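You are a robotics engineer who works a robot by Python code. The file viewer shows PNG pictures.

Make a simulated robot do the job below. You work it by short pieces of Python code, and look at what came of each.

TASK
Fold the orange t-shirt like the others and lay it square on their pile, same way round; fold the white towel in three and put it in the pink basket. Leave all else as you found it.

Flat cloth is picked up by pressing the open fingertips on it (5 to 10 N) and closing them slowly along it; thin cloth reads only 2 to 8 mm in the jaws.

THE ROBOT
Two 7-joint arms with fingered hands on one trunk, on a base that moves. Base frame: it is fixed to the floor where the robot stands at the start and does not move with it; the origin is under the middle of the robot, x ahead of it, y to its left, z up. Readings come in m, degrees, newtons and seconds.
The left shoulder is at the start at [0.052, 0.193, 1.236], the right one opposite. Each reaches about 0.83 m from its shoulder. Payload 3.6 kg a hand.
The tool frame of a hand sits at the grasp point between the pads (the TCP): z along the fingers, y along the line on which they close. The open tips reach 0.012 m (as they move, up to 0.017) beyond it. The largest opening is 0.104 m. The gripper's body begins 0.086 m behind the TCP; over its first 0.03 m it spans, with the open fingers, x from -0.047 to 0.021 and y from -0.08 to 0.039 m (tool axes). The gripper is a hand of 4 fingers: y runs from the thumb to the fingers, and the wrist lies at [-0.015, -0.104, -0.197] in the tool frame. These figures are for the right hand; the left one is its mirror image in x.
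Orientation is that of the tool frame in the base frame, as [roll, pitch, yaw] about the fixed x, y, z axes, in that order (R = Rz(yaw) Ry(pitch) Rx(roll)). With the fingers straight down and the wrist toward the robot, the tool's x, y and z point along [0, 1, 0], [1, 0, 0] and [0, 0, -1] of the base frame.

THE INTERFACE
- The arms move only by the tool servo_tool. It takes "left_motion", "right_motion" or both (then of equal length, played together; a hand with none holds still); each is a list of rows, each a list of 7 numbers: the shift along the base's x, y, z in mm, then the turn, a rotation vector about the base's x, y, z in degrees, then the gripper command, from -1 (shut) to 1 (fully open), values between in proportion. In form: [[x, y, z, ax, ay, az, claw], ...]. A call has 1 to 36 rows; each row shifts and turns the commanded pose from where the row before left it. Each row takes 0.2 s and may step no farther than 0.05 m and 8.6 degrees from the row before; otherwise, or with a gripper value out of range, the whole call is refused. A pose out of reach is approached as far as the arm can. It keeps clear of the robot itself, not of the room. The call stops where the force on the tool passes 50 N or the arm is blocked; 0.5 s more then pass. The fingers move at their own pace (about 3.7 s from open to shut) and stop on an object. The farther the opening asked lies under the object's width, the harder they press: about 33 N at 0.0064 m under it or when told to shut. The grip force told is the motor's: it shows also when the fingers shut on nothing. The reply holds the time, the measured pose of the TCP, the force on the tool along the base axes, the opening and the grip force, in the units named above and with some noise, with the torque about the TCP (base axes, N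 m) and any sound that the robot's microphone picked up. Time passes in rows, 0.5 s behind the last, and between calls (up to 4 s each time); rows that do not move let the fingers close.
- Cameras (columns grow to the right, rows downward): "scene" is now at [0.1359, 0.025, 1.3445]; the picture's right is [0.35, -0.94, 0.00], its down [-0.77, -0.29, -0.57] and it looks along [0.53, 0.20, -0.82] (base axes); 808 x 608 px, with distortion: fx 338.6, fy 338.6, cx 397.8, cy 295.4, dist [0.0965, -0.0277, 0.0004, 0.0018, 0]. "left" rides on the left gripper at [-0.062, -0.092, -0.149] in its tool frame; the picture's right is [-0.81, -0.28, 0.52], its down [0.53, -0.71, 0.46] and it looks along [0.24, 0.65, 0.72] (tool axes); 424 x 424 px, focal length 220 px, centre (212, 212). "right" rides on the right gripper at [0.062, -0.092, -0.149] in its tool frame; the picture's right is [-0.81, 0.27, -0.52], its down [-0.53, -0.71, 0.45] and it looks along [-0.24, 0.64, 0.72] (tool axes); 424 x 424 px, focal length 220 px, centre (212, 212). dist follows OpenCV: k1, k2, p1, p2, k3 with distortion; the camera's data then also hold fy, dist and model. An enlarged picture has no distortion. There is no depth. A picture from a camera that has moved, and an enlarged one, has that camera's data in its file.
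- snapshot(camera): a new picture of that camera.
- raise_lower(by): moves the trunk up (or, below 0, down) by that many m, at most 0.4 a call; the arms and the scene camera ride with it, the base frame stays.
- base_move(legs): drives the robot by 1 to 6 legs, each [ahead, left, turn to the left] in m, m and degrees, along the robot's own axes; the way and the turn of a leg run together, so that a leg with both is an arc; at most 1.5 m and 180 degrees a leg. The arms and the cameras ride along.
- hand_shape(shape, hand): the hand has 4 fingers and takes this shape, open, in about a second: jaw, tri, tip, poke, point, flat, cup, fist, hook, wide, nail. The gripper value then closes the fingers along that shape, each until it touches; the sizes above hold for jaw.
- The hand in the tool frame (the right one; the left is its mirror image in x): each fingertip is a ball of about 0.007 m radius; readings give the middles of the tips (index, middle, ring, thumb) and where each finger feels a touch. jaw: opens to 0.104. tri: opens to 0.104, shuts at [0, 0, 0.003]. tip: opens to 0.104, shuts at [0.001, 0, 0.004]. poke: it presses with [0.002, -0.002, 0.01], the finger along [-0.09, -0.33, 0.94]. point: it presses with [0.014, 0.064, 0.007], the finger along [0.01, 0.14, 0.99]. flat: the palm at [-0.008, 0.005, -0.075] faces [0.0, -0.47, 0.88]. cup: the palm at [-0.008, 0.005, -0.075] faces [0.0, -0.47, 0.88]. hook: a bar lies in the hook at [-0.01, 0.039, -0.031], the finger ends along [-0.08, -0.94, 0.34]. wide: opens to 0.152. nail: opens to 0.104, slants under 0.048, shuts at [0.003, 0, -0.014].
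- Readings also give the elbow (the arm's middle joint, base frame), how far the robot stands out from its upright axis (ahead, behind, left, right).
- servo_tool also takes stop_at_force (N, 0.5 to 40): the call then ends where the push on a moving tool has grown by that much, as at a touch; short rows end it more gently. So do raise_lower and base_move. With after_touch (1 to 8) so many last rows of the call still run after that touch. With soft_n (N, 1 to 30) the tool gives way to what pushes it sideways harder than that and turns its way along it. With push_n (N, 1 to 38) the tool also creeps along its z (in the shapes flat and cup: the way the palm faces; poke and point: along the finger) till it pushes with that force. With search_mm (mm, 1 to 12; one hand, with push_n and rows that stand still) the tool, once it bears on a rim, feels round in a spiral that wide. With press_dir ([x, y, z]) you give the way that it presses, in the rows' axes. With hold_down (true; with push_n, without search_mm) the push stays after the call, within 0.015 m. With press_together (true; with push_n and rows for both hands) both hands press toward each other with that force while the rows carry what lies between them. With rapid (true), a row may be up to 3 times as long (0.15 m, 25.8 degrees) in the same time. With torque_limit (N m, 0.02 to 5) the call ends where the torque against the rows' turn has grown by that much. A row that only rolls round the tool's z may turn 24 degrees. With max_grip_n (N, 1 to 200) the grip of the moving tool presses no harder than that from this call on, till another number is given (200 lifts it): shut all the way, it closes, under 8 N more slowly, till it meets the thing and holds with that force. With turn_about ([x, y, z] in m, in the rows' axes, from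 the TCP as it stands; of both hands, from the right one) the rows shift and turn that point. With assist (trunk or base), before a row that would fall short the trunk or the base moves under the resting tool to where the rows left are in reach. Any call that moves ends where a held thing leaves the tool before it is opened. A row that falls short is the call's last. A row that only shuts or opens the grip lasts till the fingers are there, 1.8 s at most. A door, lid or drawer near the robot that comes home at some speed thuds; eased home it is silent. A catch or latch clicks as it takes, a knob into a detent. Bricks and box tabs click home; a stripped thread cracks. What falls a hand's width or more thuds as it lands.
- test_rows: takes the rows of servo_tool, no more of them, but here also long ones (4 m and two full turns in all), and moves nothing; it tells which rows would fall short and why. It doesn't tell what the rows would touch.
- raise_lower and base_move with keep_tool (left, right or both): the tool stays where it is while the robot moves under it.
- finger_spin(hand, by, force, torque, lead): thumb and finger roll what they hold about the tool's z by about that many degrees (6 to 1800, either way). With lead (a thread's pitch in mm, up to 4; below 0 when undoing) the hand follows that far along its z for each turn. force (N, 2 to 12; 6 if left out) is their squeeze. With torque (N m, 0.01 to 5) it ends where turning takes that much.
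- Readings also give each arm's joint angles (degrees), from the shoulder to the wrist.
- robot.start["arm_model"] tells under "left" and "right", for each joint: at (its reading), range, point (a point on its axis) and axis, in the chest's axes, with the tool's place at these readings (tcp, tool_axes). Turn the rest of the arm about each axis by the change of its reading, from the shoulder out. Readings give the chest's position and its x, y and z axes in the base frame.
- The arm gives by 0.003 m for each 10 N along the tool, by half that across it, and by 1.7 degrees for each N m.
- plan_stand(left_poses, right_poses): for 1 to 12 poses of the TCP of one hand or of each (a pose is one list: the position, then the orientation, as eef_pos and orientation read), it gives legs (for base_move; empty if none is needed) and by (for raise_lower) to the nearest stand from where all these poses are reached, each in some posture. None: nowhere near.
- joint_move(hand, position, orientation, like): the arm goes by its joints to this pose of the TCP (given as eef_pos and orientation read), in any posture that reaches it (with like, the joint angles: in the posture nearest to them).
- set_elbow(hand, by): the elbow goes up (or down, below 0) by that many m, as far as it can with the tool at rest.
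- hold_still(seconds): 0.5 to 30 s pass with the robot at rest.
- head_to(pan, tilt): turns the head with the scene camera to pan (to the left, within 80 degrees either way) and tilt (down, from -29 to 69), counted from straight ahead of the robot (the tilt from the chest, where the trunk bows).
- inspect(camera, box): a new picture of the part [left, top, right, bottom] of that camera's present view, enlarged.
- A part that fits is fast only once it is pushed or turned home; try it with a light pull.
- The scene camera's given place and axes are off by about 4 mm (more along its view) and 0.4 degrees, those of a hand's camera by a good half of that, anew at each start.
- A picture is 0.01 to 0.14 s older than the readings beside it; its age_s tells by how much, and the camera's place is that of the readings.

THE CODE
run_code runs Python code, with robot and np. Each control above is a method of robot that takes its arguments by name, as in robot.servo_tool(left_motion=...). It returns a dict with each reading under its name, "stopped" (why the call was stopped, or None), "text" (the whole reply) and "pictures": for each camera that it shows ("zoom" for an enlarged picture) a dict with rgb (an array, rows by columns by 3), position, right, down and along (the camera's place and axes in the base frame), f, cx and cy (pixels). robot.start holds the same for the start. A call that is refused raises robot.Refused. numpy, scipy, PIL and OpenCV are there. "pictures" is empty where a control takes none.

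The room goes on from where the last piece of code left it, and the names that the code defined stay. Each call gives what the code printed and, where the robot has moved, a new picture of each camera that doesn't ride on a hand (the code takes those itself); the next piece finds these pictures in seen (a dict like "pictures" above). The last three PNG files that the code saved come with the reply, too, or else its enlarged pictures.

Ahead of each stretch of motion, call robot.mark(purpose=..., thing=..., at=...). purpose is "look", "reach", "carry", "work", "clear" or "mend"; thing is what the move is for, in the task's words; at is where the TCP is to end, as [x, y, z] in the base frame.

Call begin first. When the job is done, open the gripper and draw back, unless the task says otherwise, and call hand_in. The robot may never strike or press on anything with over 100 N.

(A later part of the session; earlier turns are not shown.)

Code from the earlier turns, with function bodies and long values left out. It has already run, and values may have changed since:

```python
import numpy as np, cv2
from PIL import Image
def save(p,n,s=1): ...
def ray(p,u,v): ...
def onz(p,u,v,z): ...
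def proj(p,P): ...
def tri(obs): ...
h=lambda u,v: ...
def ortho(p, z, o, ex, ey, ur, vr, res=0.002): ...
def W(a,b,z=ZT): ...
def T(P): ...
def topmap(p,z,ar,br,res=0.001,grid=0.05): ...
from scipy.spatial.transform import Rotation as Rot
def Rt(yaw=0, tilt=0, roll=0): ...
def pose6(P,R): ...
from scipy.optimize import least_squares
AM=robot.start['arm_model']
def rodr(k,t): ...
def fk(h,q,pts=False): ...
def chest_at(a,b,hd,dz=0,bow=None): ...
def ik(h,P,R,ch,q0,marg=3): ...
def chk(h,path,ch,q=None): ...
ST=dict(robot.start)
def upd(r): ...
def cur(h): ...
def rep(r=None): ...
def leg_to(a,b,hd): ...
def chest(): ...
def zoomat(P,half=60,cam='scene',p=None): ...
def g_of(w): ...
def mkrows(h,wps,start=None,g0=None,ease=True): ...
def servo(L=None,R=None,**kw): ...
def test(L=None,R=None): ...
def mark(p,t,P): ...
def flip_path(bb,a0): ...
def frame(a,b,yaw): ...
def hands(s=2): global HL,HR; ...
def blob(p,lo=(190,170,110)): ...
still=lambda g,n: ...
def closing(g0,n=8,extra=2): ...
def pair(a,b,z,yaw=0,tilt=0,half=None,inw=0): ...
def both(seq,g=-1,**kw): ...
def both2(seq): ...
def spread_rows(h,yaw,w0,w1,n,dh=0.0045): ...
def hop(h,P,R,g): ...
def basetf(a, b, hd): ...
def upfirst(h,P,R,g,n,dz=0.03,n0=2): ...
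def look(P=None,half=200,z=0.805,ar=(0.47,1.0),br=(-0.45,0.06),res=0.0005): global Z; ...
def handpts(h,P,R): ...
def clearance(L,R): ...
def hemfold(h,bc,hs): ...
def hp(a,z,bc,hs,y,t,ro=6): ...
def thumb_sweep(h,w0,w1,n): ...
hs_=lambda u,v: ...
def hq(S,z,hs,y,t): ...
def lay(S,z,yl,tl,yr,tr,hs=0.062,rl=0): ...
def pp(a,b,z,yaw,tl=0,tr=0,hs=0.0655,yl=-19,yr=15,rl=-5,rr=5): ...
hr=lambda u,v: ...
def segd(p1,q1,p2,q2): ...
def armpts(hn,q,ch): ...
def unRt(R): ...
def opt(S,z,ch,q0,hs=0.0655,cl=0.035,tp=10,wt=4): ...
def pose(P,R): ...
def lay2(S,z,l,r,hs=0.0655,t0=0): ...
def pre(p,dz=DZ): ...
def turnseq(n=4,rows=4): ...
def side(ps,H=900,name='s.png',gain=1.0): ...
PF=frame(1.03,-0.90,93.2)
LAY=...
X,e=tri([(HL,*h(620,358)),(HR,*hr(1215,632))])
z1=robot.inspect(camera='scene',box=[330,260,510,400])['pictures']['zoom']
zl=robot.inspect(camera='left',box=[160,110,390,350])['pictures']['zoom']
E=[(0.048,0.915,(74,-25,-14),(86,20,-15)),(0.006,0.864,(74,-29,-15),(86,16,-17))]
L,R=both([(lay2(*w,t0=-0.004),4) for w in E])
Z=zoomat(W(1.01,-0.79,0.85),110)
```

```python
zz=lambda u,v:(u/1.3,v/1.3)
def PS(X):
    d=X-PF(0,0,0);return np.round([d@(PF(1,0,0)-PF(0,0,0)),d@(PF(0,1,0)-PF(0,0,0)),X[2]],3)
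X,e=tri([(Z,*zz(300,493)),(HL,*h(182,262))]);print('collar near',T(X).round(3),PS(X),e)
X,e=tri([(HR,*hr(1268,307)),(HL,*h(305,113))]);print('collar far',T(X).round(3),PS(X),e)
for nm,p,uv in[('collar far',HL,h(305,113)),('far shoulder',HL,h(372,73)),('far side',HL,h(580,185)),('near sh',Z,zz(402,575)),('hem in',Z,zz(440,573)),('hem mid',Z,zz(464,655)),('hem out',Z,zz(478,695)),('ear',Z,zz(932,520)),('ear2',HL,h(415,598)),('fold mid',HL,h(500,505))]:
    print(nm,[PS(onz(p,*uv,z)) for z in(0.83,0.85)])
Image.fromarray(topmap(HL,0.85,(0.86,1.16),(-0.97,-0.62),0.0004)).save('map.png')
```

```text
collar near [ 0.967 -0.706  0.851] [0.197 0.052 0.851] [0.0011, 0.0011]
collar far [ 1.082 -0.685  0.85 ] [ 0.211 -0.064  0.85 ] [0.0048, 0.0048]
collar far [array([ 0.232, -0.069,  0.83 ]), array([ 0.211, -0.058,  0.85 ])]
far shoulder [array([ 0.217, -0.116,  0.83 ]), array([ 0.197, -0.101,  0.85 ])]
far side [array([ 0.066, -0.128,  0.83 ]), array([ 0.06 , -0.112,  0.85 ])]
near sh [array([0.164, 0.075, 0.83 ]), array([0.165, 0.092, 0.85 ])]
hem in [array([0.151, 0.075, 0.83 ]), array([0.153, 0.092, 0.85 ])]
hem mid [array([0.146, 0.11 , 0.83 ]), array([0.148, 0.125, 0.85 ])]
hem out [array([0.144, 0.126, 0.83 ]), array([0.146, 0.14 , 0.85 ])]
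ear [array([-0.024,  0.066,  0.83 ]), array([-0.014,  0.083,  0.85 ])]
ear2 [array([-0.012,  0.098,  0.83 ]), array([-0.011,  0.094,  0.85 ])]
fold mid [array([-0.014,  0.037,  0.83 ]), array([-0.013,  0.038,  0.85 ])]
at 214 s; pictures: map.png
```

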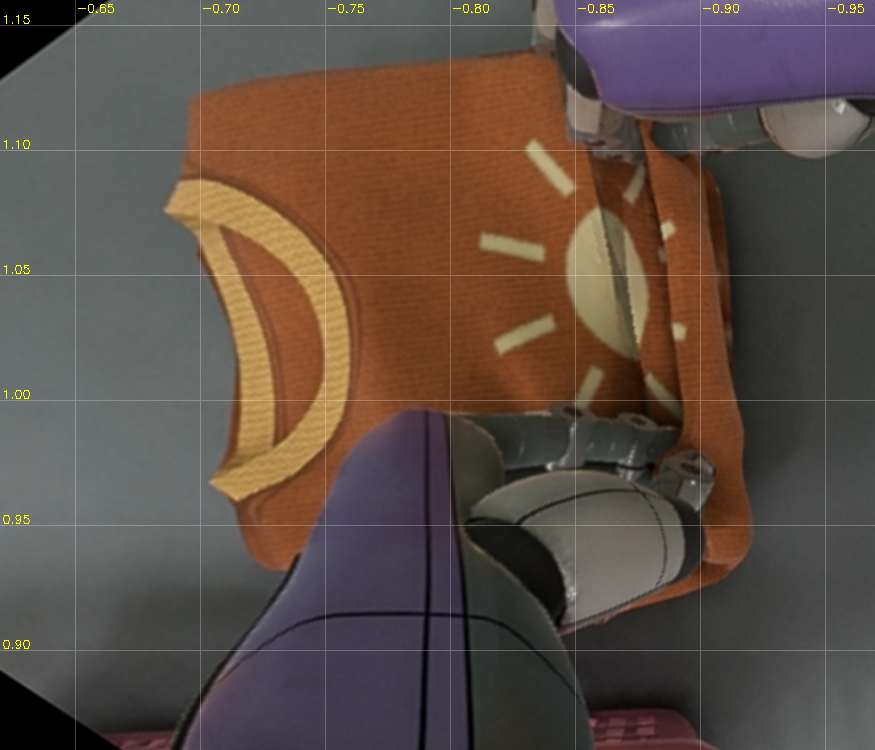

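```python
Pl,Rl=cur('left');Pr,Rr=cur('right');g3=g_of(0.03)
up=np.array([0,0,1.]);eS=PF(1,0,0)-PF(0,0,0);eT=PF(0,1,0)-PF(0,0,0)
L1=mkrows('left',[(Pl+0.004*up,Rl,-1,1),(Pl+0.006*up-0.008*Rl[:,1],Rt(73,-33,-15),g3,3),(Pl+0.006*up-0.008*Rl[:,1],Rt(73,-33,-15),g3,3)],ease=False)
R1=mkrows('right',[(Pr+0.002*up,Rr,-1,1),(Pr+0.004*up-0.008*eS,Rr,g3,3),(Pr+0.004*up-0.008*eS,Rr,g3,3)],ease=False)
test(L1,R1)
mark('clear','orange t-shirt',PF(0.30,0.08,0.96))
r=servo(L1,R1);rep()
Pl,Rl=cur('left');Pr,Rr=cur('right')
L=mkrows('left',[(Pl+0.045*up-0.002*eS,Rt(68,-33,-16),g3,3),(PF(0.14,0.075,0.965),Rt(35,-18,-20),g3,6),(PF(0.29,0.08,0.955),Rt(-10,0,-22),g3,8)])
R=mkrows('right',[(Pr+0.04*up-0.018*eS,Rt(84,16,-15),g3,3),(PF(-0.03,-0.03,0.955),Rt(62,14,-5),g3,6),(PF(-0.02,0.09,0.955),Rt(30,8,12),g3,8)])
test(L,R);print(clearance(L,R))
hands()
```

```text
every row is in reach
left fingertips at the last pose, as now bent (base frame): [[1.187, -0.597, 0.865], [1.17, -0.6, 0.864], [1.15, -0.601, 0.865], [1.179, -0.605, 0.875]]
right fingertips at the last pose, as now bent (base frame): [[1.295, -0.55, 0.865], [1.313, -0.555, 0.869], [1.328, -0.554, 0.876], [1.3, -0.563, 0.867]]
t 215.7 stopped None base [ 0.387  -0.7446] 9.1 trunk [-0.363, 0.173]
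  l [ 0.9654 -0.9052  0.8749] [-146.6, 15.2, 178.7] F [-0.1, -1.7, 4.4] w 0.0322 g 0.1 q [115.5, -19.0, -91.5, 49.9, 72.8, -78.5, 134.9]
  r [ 1.0995 -0.8982  0.8679] [164.5, 17.1, -168.2] F [-1.0, -1.1, -0.6] w 0.0292 g 0.0 q [89.6, 24.8, -7.2, 39.8, 72.1, -86.5, -96.9]
every row is in reach
left fingertips at the last pose, as now bent (base frame): [[1.088, -0.338, 0.953], [1.088, -0.322, 0.947], [1.087, -0.306, 0.943], [1.044, -0.337, 0.951]]
right fingertips at the last pose, as now bent (base frame): [[1.17, -0.611, 0.956], [1.182, -0.623, 0.952], [1.193, -0.635, 0.952], [1.142, -0.647, 0.949]]
[0.07  0.071 0.072 0.072 0.079 0.092 0.108 0.129 0.147 0.163 0.179 0.195 0.211 0.226 0.241 0.253 0.26 ]
at 216 s; pictures: scene, hands.png
```

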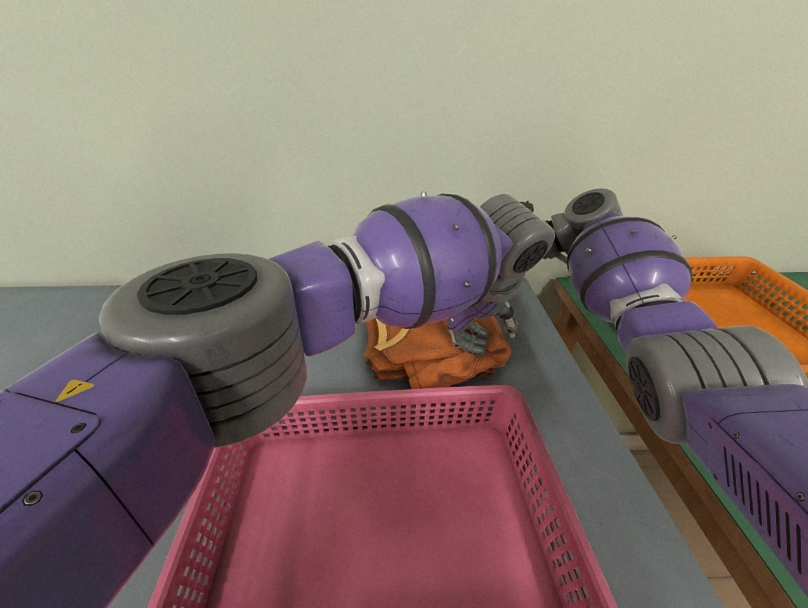

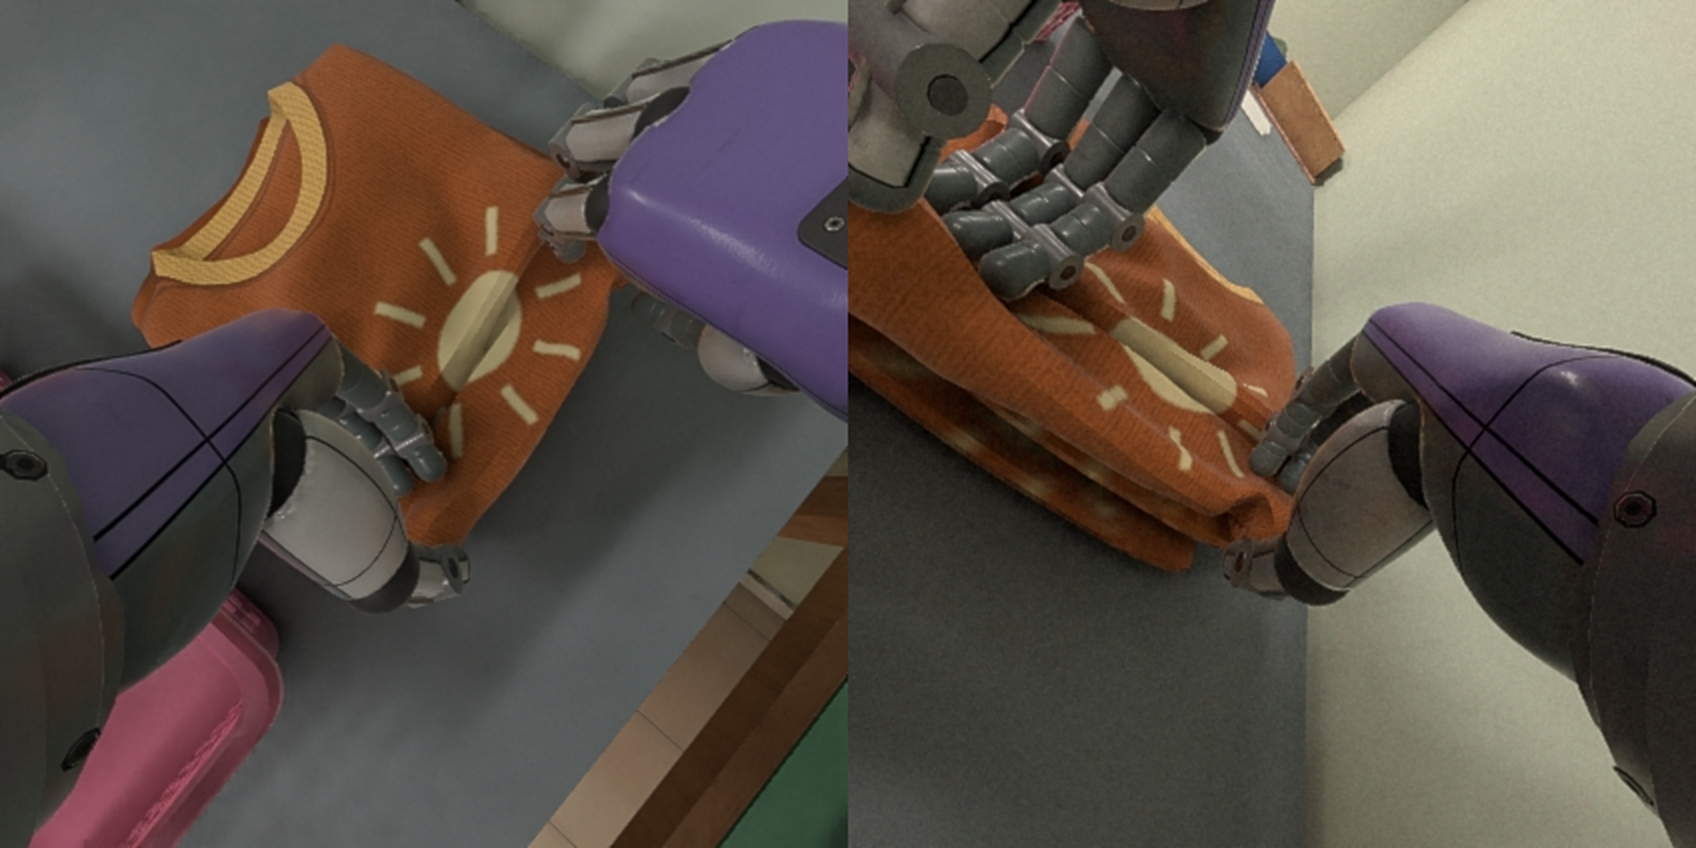

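```python
mark('reach','orange t-shirt',PF(0.29,0.08,0.955))
r=servo(L,R);rep()
Z=zoomat(W(1.0,-0.80,0.84),95);save(Z,'z.png',1.3);hands()
```

```text
t 219.7 stopped None base [ 0.387  -0.7446] 9.1 trunk [-0.363, 0.173]
  l [ 0.934  -0.6129  0.9534] [179.7, 21.8, 95.8] F [-0.1, -0.5, 0.1] w 0.0313 g 0.1 q [120.9, 45.6, -89.9, 104.3, 78.1, -49.1, 51.3]
  r [ 0.9411 -0.9247  0.9549] [171.7, -12.4, 135.7] F [0.1, -2.0, 0.1] w 0.0292 g 0.2 q [57.9, 34.3, 9.3, 114.1, 59.2, -97.0, 3.3]
at 220 s; pictures: scene, z.png, hands.png
```

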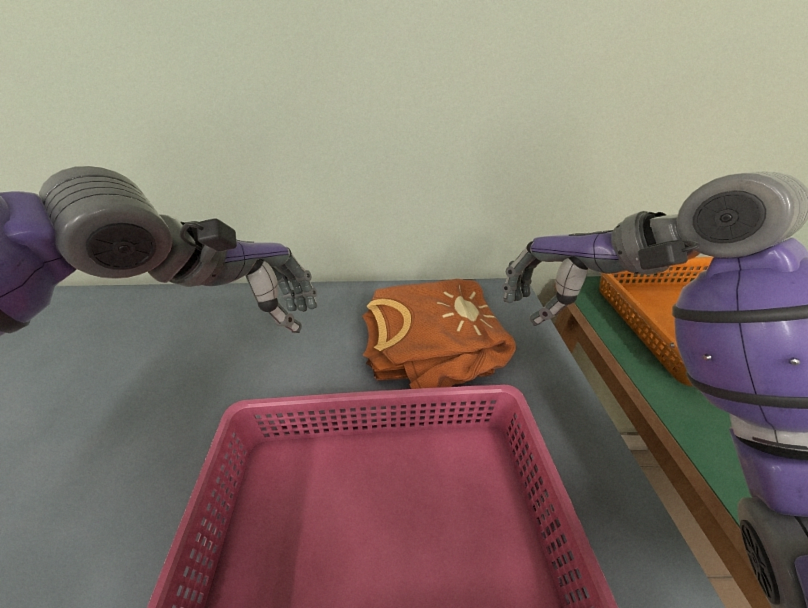

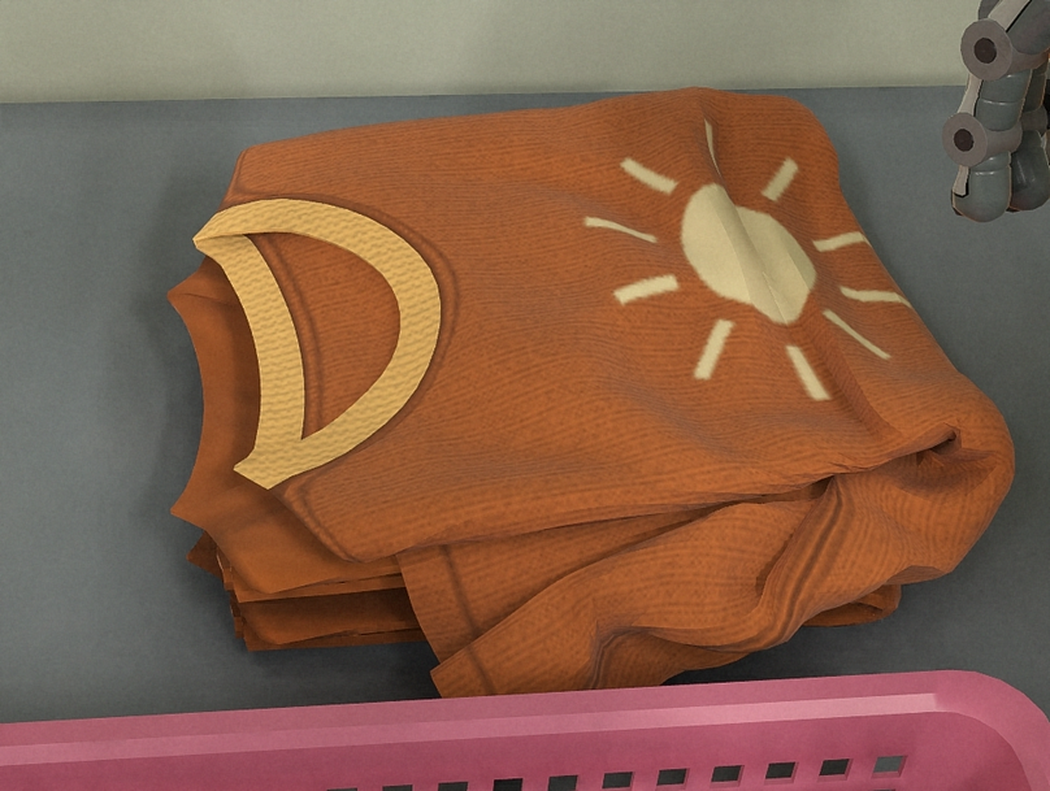

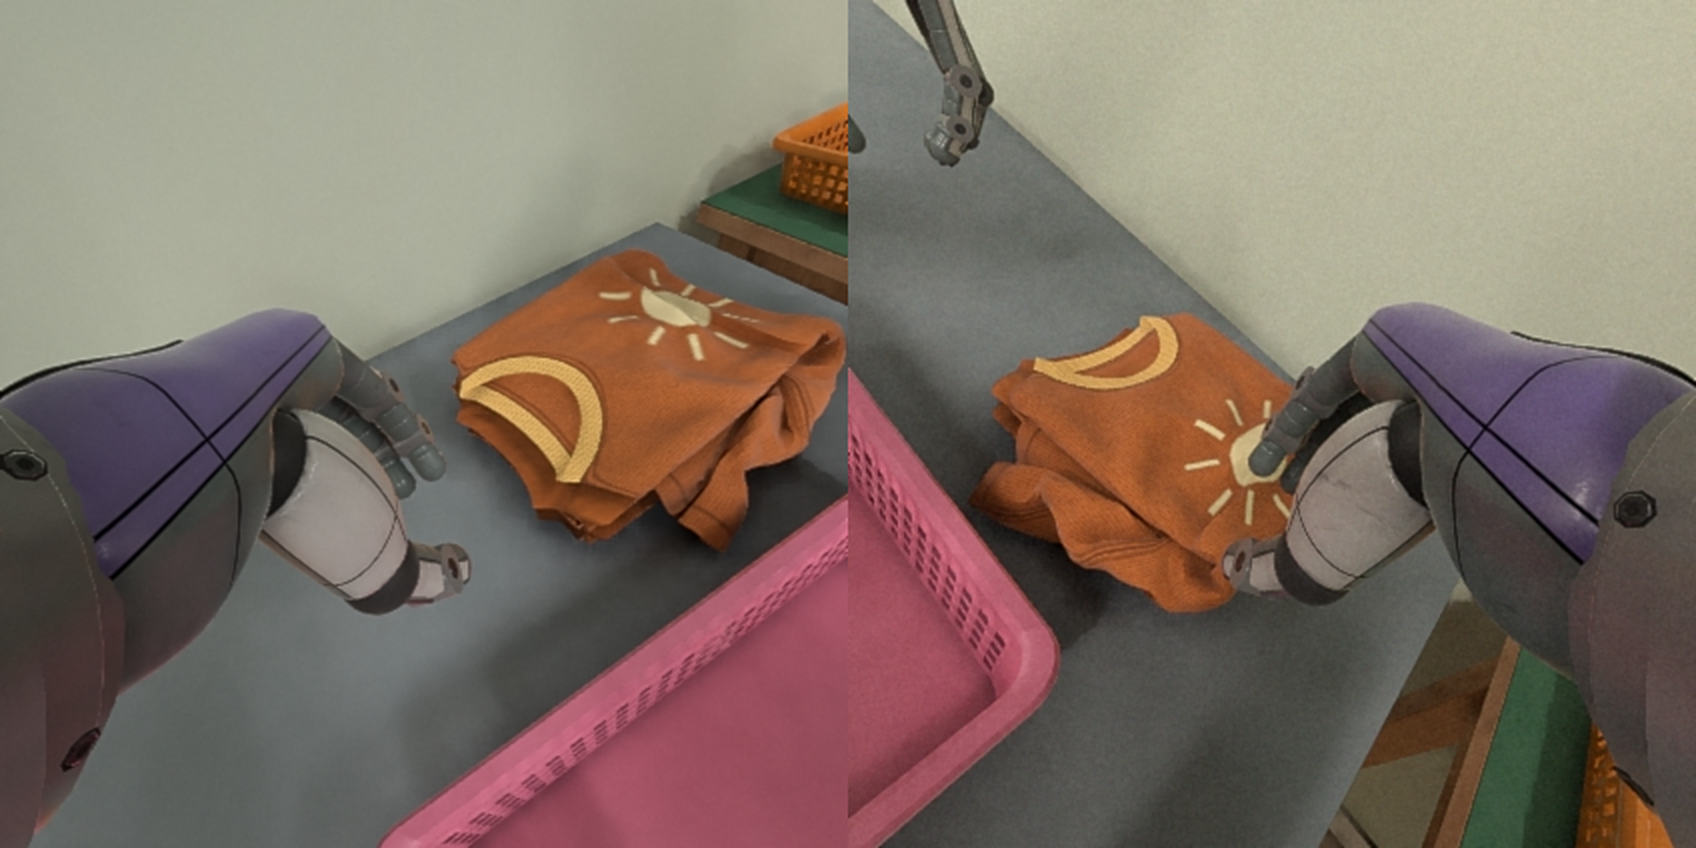

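```python
zl=robot.inspect(camera='left',box=[254,130,424,300])['pictures']['zoom'];side([zl],1060,name='s6.png',gain=1.5)
zr=robot.inspect(camera='right',box=[50,150,220,320])['pictures']['zoom'];side([zr],1060,name='s7.png',gain=1.6)
```

```text
at 220 s; pictures: s6.png, s7.png
```

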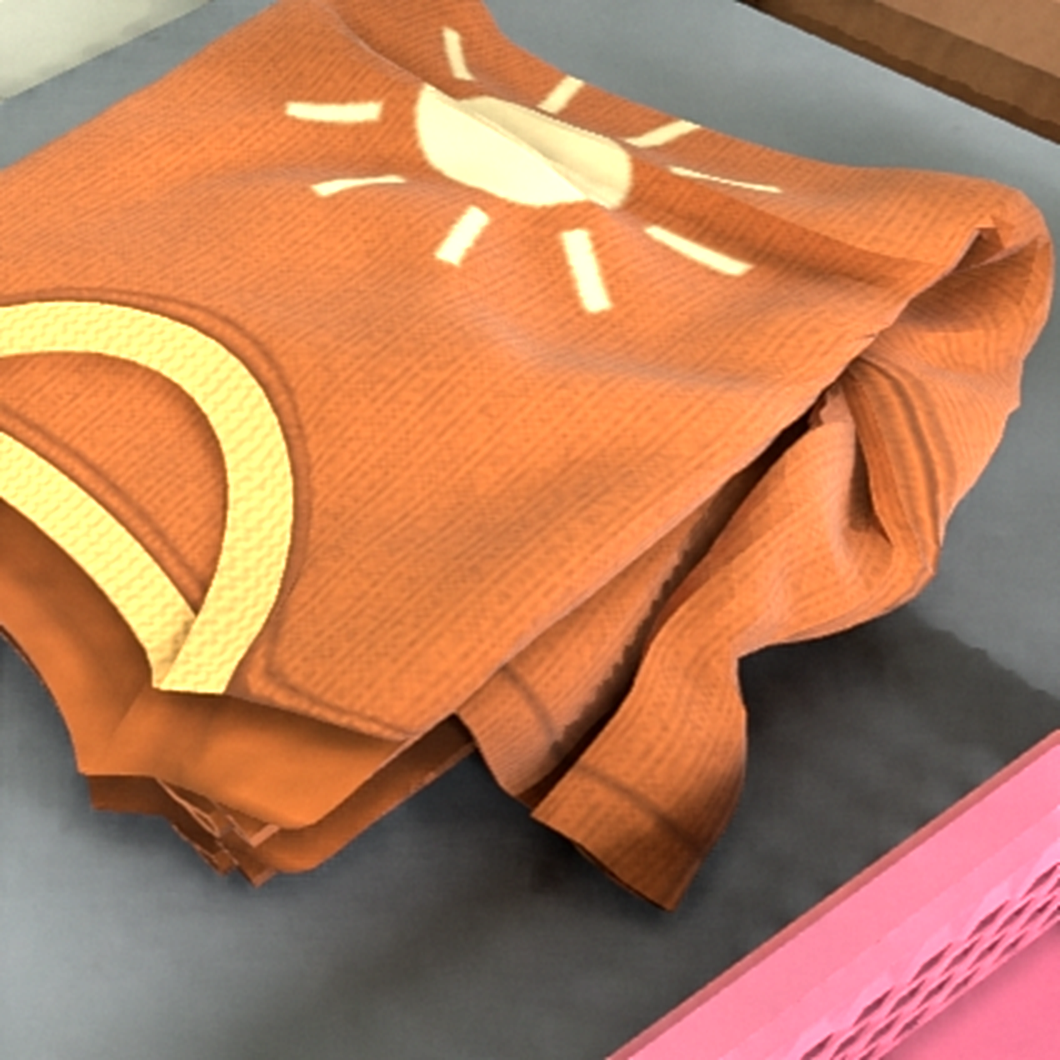

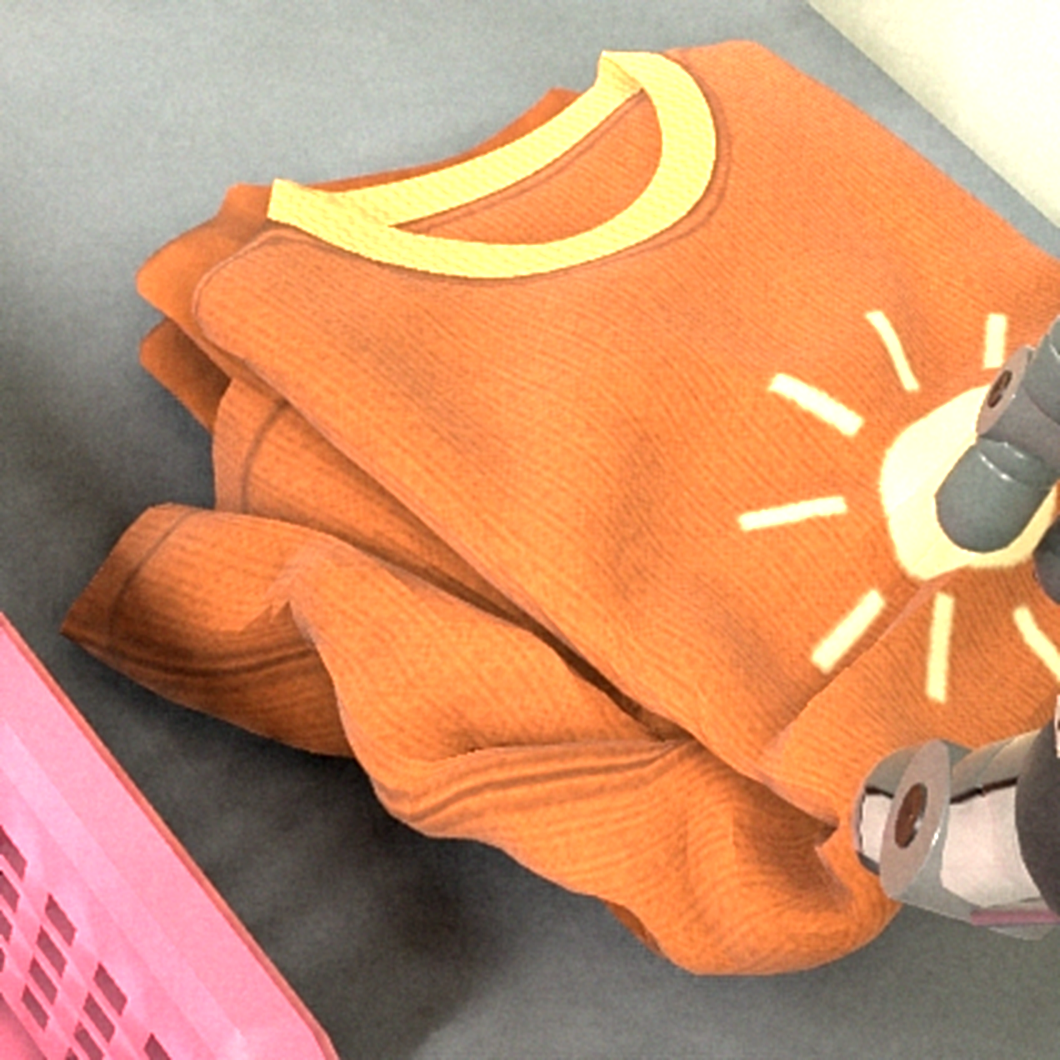

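```python
k=lambda u,v:((u+.5)*424/1060-.5,(v+.5)*424/1060-.5)
pts={'A seam corner':[(zl,*k(672,908)),(zr,*k(62,633))],
'B ridge':[(zl,*k(533,815)),(zr,*k(160,503)),(Z,*zz(431,672))],
'C hem under':[(zl,*k(455,712)),(zr,*k(232,378)),(Z,*zz(396,553))],
'D shoulder':[(zl,*k(405,740)),(zr,*k(215,350)),(Z,*zz(350,561))],
'E bulge':[(zl,*k(935,560)),(zr,*k(400,815)),(Z,*zz(775,640))],
'F seam under':[(zl,*k(845,370)),(zr,*k(700,742)),(Z,*zz(835,478))],
'G collar':[(zl,*k(160,688)),(zr,*k(275,181)),(Z,*zz(235,467))],
'G2 collar':[(zl,*k(225,693)),(zr,*k(268,217)),(Z,*zz(268,489))],
'H':[(zl,*k(738,660)),(zr,*k(292,600)),(Z,*zz(600,640))],
'collar far':[(HL,*h(460,378)),(zr,*k(603,52)),(Z,*zz(194,238))],
'ray':[(zl,*k(598,308)),(zr,*k(820,662)),(Z,*zz(703,376))],
'ray2':[(zl,*k(745,267)),(zr,*k(937,697)),(Z,*zz(821,397))],
'ray3':[(zl,*k(288,108)),(zr,*k(875,313)),(Z,*zz(626,162))],
'ear':[(zl,*k(985,228)),(Z,*zz(952,428))],
'pile near sh':[(zl,*k(290,828)),(zr,*k(137,283)),(Z,*zz(270,593))],
'basket':[(HR,*hr(1058,650)),(Z,*zz(985,680))]}
for n_,o in pts.items():
    X,e=tri(o);print(n_,T(X).round(3),PS(X),e)
for u,v in[(0,722),(300,707),(600,690),(930,672)]: print(T(onz(Z,*zz(u,v),0.873)).round(3))
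```

```text
A seam corner [ 0.884 -0.777  0.813] [0.131 0.139 0.813] [0.0011, 0.0011]
B ridge [ 0.91  -0.763  0.824] [0.143 0.112 0.824] [0.0016, 0.0013, 0.0004]
C hem under [ 0.93  -0.755  0.848] [0.151 0.092 0.848] [0.0005, 0.0025, 0.0021]
D shoulder [ 0.932 -0.743  0.844] [0.162 0.09  0.844] [0.0009, 0.002, 0.0022]
E bulge [ 0.906 -0.858  0.843] [0.048 0.122 0.843] [0.0041, 0.0017, 0.0029]
F seam under [ 0.951 -0.882  0.854] [0.022 0.078 0.854] [0.0006, 0.0005, 0.0005]
G collar [ 0.964 -0.708  0.851] [0.196 0.055 0.851] [0.001, 0.0009, 0.0005]
G2 collar [ 0.956 -0.718  0.85 ] [0.186 0.063 0.85 ] [0.0009, 0.0003, 0.0006]
H [ 0.91  -0.81   0.842] [0.097 0.114 0.842] [0.0029, 0.0019, 0.0041]
collar far [ 1.071 -0.693  0.857] [ 0.204 -0.052  0.857] [0.0102, 0.0045, 0.0058]
ray [ 1.004 -0.868  0.837] [0.034 0.024 0.837] [0.0051, 0.0119, 0.0142]
ray2 [ 0.995 -0.898  0.847] [0.004 0.034 0.847] [0.0069, 0.0093, 0.0096]
ray3 [ 1.059 -0.826  0.883] [ 0.072 -0.034  0.883] [0.0115, 0.0139, 0.0081]
ear [ 0.953 -0.913  0.875] [-0.009  0.078  0.875] [0.002, 0.002]
pile near sh [ 0.929 -0.716  0.837] [0.189 0.091 0.837] [0.002, 0.0015, 0.0025]
basket [ 0.869 -0.899  0.868] [0.01  0.161 0.868] [0.0004, 0.0004]
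[ 0.86  -0.655  0.873]
[ 0.863 -0.727  0.873]
[ 0.865 -0.801  0.873]
[ 0.868 -0.884  0.873]
at 220 s; pictures: none, as the robot has not moved
```

```python
gl=g_of(0.03);gr=g_of(0.026)
RLg=Rt(-70,28,0);RRg=Rt(5,-2,10)
L=mkrows('left',[(PF(0.245,0.085,0.905),Rt(-48,18,-8),gl,7),(PF(0.205,0.08,0.872),RLg,gl,5)])
R=mkrows('right',[(PF(0.04,0.11,0.925),Rt(15,2,11),gr,7),(PF(0.095,0.118,0.885),RRg,gr,5)])
test(L,R);print(clearance(L,R))
chk('left',[(PF(0.245,0.085,0.905),Rt(-48,18,-8)),(PF(0.205,0.08,0.872),RLg),(PF(0.168,0.068,0.852),RLg),(PF(0.155,0.0,0.92),Rt(-50,20,-10))],chest(),ST['left_joint angles'])
chk('right',[(PF(0.095,0.118,0.885),RRg),(PF(0.1,0.118,0.83),RRg),(PF(0.11,0.03,0.85),Rt(5,25,10))],chest(),ST['right_joint angles'])
print(T(np.array(ST['left_elbow'])).round(3),T(np.array(ST['right_elbow'])).round(3))
zh=robot.inspect(camera='scene',box=[480,225,640,345])['pictures']['zoom'];save(zh,'zh.png',1.2)
zh2=robot.inspect(camera='scene',box=[190,225,350,345])['pictures']['zoom'];save(zh2,'zh2.png',1.2)
```

```text
every row is in reach
left fingertips at the last pose, as now bent (base frame): [[1.102, -0.437, 0.879], [1.116, -0.427, 0.879], [1.128, -0.417, 0.883], [1.084, -0.401, 0.859]]
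right fingertips at the last pose, as now bent (base frame): [[1.113, -0.518, 0.881], [1.119, -0.534, 0.879], [1.125, -0.549, 0.88], [1.073, -0.54, 0.883]]
[0.253 0.238 0.222 0.206 0.189 0.17  0.151 0.132 0.112 0.091 0.073 0.063]
l [ 0.931 -0.66   0.905] err 0 0.0 [109.  43. -87. 101.  88. -31.   1.] elb [ 0.64 -0.32  1.08] wr [ 0.85 -0.52  1.06]
l [ 0.939 -0.7    0.872] err 0 0.0 [ 90.  33. -68.  87. 111. -41. -53.] elb [ 0.65 -0.36  1.  ] wr [ 0.89 -0.52  1.  ]
l [ 0.953 -0.736  0.852] err 0 0.0 [ 90.  27. -70.  81. 109. -39. -53.] elb [ 0.67 -0.39  0.99] wr [ 0.9  -0.56  0.98]
l [ 1.021 -0.745  0.92 ] err 0 0.0 [106.  20. -77.  72.  95. -38. -13.] elb [ 0.71 -0.42  1.06] wr [ 0.95 -0.59  1.06]
r [ 0.907 -0.812  0.885] err 0 0.0 [  56.   19.  -13.  125.   22. -106.   34.] elb [ 0.66 -1.    0.87] wr [ 0.81 -0.87  1.08]
r [ 0.907 -0.807  0.83 ] err 0 0.0 [ 49.  20. -15. 122.  18. -96.  33.] elb [ 0.63 -1.    0.86] wr [ 0.81 -0.86  1.03]
r [ 0.994 -0.792  0.85 ] err 0 0.0 [ 46.  17. -19. 116.  -2. -66.  36.] elb [ 0.61 -0.99  0.85] wr [ 0.82 -0.85  0.98]
[ 0.636 -0.309  1.129] [ 0.662 -1.082  0.915]
at 220 s; pictures: scene, zh.png, zh2.png
```

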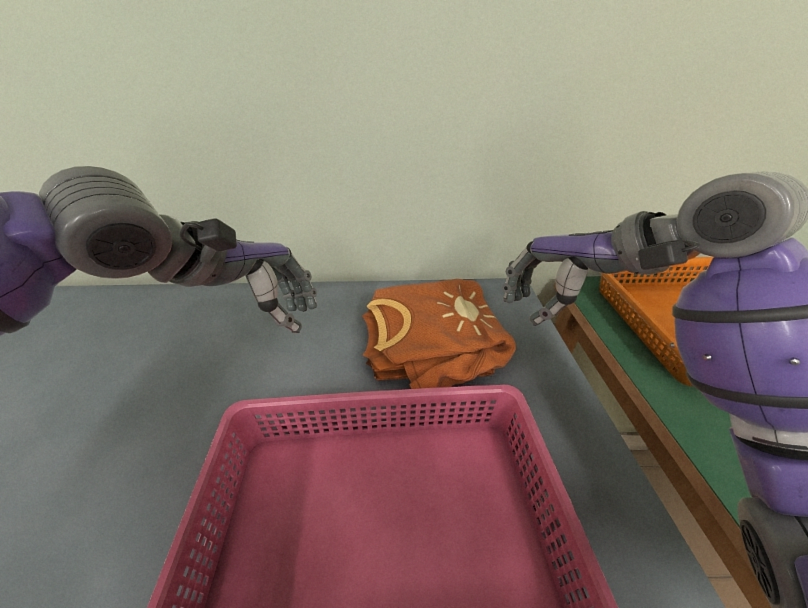

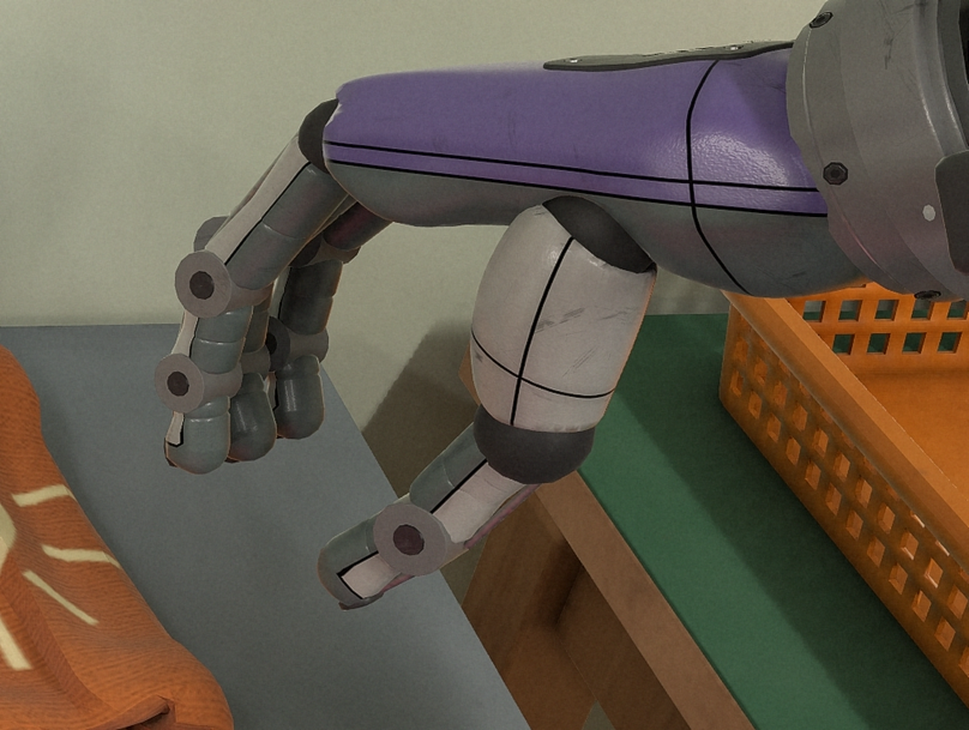

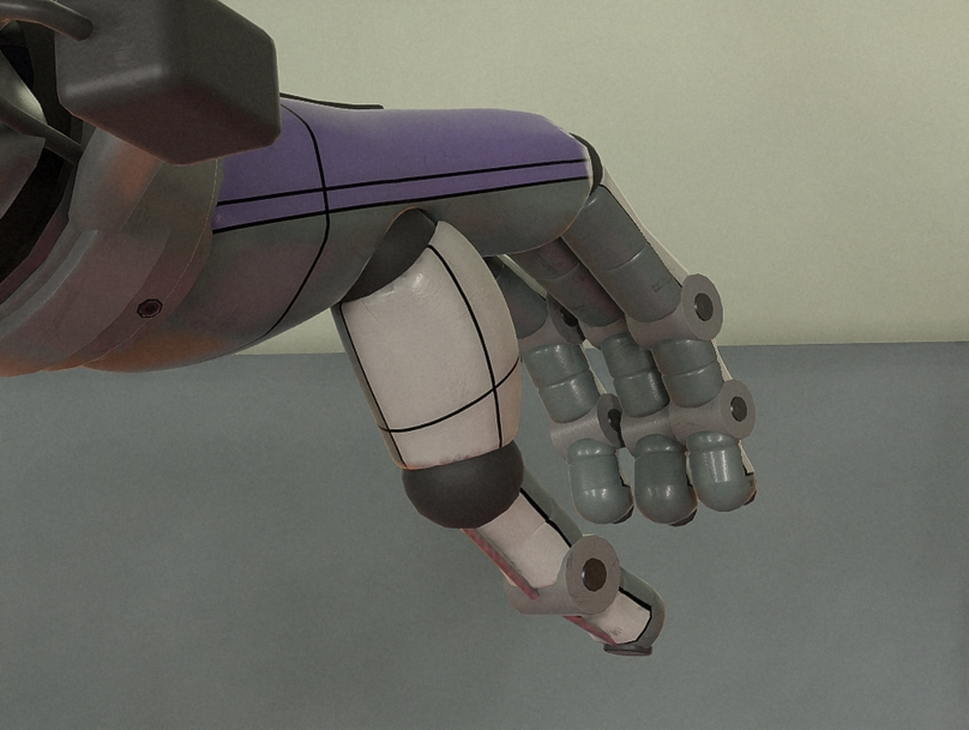

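```python
Pr,Rr=cur('right');k2=lambda u,v:(u/1.2,v/1.2)
for n_,o in {'thumb disc':[(zh,*k2(408,538)),(HR,*hr(1239,565))],'thumb ball':[(zh,*k2(533,445)),(HR,*hr(1317,563))],'index DIP':[(zh,*k2(178,382)),(HR,*hr(1263,440))],'index PIP':[(zh,*k2(202,285)),(HR,*hr(1297,388))],'index MCP':[(zh,*k2(325,135)),(HR,*hr(1365,335))]}.items():
    X,e=tri(o);print(n_,(Rr.T@(X-Pr)).round(3),e)
print(ST['right_fingertips'])
ch=chest_at(0.387,-0.7446,9.1,0)
def ik2(hn,P,R,ch,q0,ez):
    c,C=ch;rg=np.array(AM[hn]['range']);lo=rg[:,0]+3;hi=rg[:,1]-3;q0=np.clip(q0,lo+1e-3,hi-1e-3)
    def f(q):
        p,r,PP=fk(hn,q,True);return np.concatenate([(c+C@p-P)*1000,Rot.from_matrix(C@r@R.T).as_rotvec()*300,[((c+C@PP[3])[2]-ez)*100]])
    s=least_squares(f,q0,bounds=(lo,hi));PP=fk(hn,s.x,True)[2]
    return s.x.round(0),T(c+C@PP[3]).round(2),round(np.linalg.norm(s.fun[:6]),1)
chk('right',[(Pr,Rr),(PF(0.095,0.118,0.885),RRg),(PF(0.1,0.118,0.83),RRg),(PF(0.11,0.03,0.85),Rt(5,25,10))],ch,ST['right_joint angles'])
for P,R_ in[(Pr,Rr),(PF(0.095,0.118,0.885),RRg),(PF(0.1,0.118,0.83),RRg),(PF(0.11,0.03,0.85),Rt(5,25,10))]:
    print(ik2('right',P,R_,chest(),np.array(ST['right_joint angles']),1.03))
```

```text
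thumb disc [ 0.009 -0.033 -0.014] [0.0007, 0.0007]
thumb ball [-0.002 -0.036 -0.043] [0.0015, 0.0015]
index DIP [ 0.014  0.029 -0.005] [0.0028, 0.0028]
index PIP [ 0.018  0.036 -0.032] [0.0001, 0.0001]
index MCP [ 0.019  0.028 -0.076] [0.0012, 0.0012]
[[0.0068, 0.0212, 0.0046], [-0.0111, 0.0224, 0.004], [-0.0275, 0.0216, 0.0], [0.0001, -0.0227, 0.0024]]
r [ 0.941 -0.925  0.955] err 0 0.0 [ 39.  29.   8. 104.  54. -83.  -9.] elb [ 0.6  -1.06  0.99] wr [ 0.85 -1.04  1.13]
r [ 0.907 -0.812  0.885] err 0 0.0 [ 35.  11.  -9. 112.  12. -87.  21.] elb [ 0.58 -0.96  0.94] wr [ 0.81 -0.87  1.08]
r [ 0.907 -0.807  0.83 ] err 0 0.0 [ 31.  10. -10. 106.  11. -77.  20.] elb [ 0.56 -0.96  0.94] wr [ 0.81 -0.86  1.03]
r [ 0.994 -0.792  0.85 ] err 0 0.0 [ 30.   5.  -9.  97.  -5. -43.  24.] elb [ 0.55 -0.94  0.93] wr [ 0.82 -0.85  0.98]
(array([ 62.,  67., -18., 114.,  78., -65.,  16.]), array([ 0.63, -1.19,  1.03]), np.float64(0.0))
(array([ 88.,  54., -61., 125.,  46., -80.,  71.]), array([ 0.71, -1.13,  1.03]), np.float64(0.0))
(array([ 89.,  55., -74., 122.,  39., -71.,  77.]), array([ 0.71, -1.13,  1.03]), np.float64(0.0))
(array([ 94.,  50., -86., 116.,   4., -65.,  97.]), array([ 0.72, -1.11,  1.03]), np.float64(0.0))
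at 220 s; pictures: none, as the robot has not moved
```

```python
mark('mend','orange t-shirt',PF(0.095,0.116,0.885))
r=upd(robot.raise_lower(by=0.10,keep_tool='both'));rep();print(T(np.array(ST['right_elbow'])).round(3))
if ST['right_elbow'][2]<1.06:
    r=upd(robot.set_elbow(hand='right',by=float(1.08-ST['right_elbow'][2])));rep();print(T(np.array(ST['right_elbow'])).round(3))
gl=g_of(0.03);gr=g_of(0.025)
RLg=Rt(-70,28,0);RRg=Rt(8,-6,10)
L=mkrows('left',[(PF(0.245,0.085,0.905),Rt(-48,18,-8),gl,7),(PF(0.205,0.08,0.872),RLg,gl,5)])
R=mkrows('right',[(PF(0.04,0.11,0.925),Rt(17,0,11),gr,7),(PF(0.09,0.114,0.89),RRg,gr,5)])
test(L,R)
chk('right',[(PF(0.09,0.114,0.89),RRg),(PF(0.1,0.118,0.83),RRg),(PF(0.11,0.03,0.85),Rt(8,20,10))],chest(),ST['right_joint angles'])
chk('left',[(PF(0.205,0.08,0.872),RLg),(PF(0.168,0.068,0.852),RLg),(PF(0.155,0.0,0.92),Rt(-50,20,-10))],chest(),ST['left_joint angles']);
```

```text
t 221.9 stopped None base [ 0.387  -0.7446] 9.1 trunk [-0.463, 0.073]
  l [ 0.9339 -0.6135  0.9523] [179.9, 21.9, 96.0] F [0.1, -0.2, 0.3] w 0.0313 g 0.0 q [103.8, 40.9, -98.0, 94.1, 72.6, -35.9, 48.8]
  r [ 0.9415 -0.9246  0.9538] [171.8, -12.4, 135.8] F [-0.1, -1.6, 0.5] w 0.0292 g 0.0 q [39.5, 28.9, 7.6, 104.7, 53.0, -83.2, -8.9]
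[ 0.603 -1.066  0.985]
t 223.2 stopped None base [ 0.387  -0.7446] 9.1 trunk [-0.463, 0.073]
  l [ 0.934  -0.6134  0.9531] [179.8, 21.9, 95.9] F [0.1, -0.1, 0.6] w 0.0313 g 0.1 q [103.8, 40.9, -98.0, 94.1, 72.7, -35.9, 48.8]
  r [ 0.9418 -0.9248  0.9548] [171.8, -12.4, 135.8] F [0.1, -2.0, 0.2] w 0.0292 g 0.0 q [43.1, 56.2, -18.7, 104.8, 68.9, -57.4, 6.2]
[ 0.601 -1.167  1.076]
every row is in reach
left fingertips at the last pose, as now bent (base frame): [[1.102, -0.436, 0.879], [1.116, -0.426, 0.879], [1.128, -0.416, 0.883], [1.083, -0.4, 0.859]]
right fingertips at the last pose, as now bent (base frame): [[1.116, -0.521, 0.885], [1.123, -0.536, 0.882], [1.13, -0.551, 0.883], [1.078, -0.545, 0.89]]
r [ 0.911 -0.817  0.89 ] err 0 0.0 [ 49.  35. -32. 109.  33. -81.  42.] elb [ 0.64 -1.07  1.01] wr [ 0.84 -0.88  1.09]
r [ 0.907 -0.807  0.83 ] err 0 0.0 [ 44.  32. -35. 103.  28. -72.  42.] elb [ 0.62 -1.06  0.99] wr [ 0.83 -0.87  1.03]
r [ 0.994 -0.792  0.85 ] err 0 0.0 [ 41.  26. -32.  96.   2. -49.  48.] elb [ 0.61 -1.03  0.97] wr [ 0.84 -0.86  0.99]
l [ 0.939 -0.7    0.872] err 0 0.0 [ 105.   19. -132.   65.   33.   35.   52.] elb [ 0.69 -0.42  1.18] wr [ 0.89 -0.52  1.  ]
l [ 0.953 -0.736  0.852] err 0 0.0 [ 101.   11. -131.   56.   33.   35.   53.] elb [ 0.7  -0.46  1.16] wr [ 0.9  -0.56  0.98]
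l [ 1.021 -0.745  0.92 ] err 0 0.0 [ 113.    2. -142.   52.   40.   25.   84.] elb [ 0.72 -0.51  1.22] wr [ 0.95 -0.59  1.06]
at 223 s; pictures: scene
```

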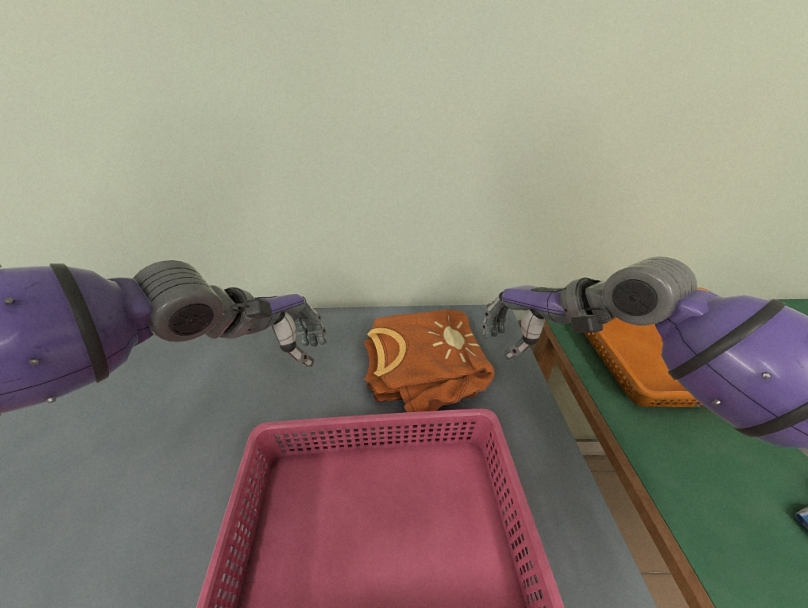

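```python
Zs0=zoomat(W(1.0,-0.80,0.84),85);save(Zs0,'z0.png',1.3)
mark('reach','orange t-shirt',PF(0.168,0.068,0.852))
r=servo(L,R);rep();print(T(np.array(ST['left_elbow'])).round(3),T(np.array(ST['right_elbow'])).round(3))
Z=zoomat(W(0.94,-0.76,0.86),85);save(Z,'z.png',1.3);hands()
```

```text
t 226.0 stopped None base [ 0.387  -0.7446] 9.1 trunk [-0.463, 0.073]
  l [ 0.939  -0.7001  0.8724] [152.0, 0.4, 36.1] F [0.3, -0.2, 0.6] w 0.0313 g 0.1 q [74.3, 24.1, -68.3, 65.0, 121.5, -42.4, -76.9]
  r [ 0.911  -0.8165  0.8901] [-174.1, -9.8, 113.9] F [0.0, -1.7, 0.7] w 0.0241 g 0.0 q [49.7, 36.3, -33.9, 109.1, 33.5, -79.7, 43.7]
[ 0.631 -0.41   1.064] [ 0.639 -1.077  1.016]
at 226 s; pictures: scene, z0.png, z.png, hands.png
```

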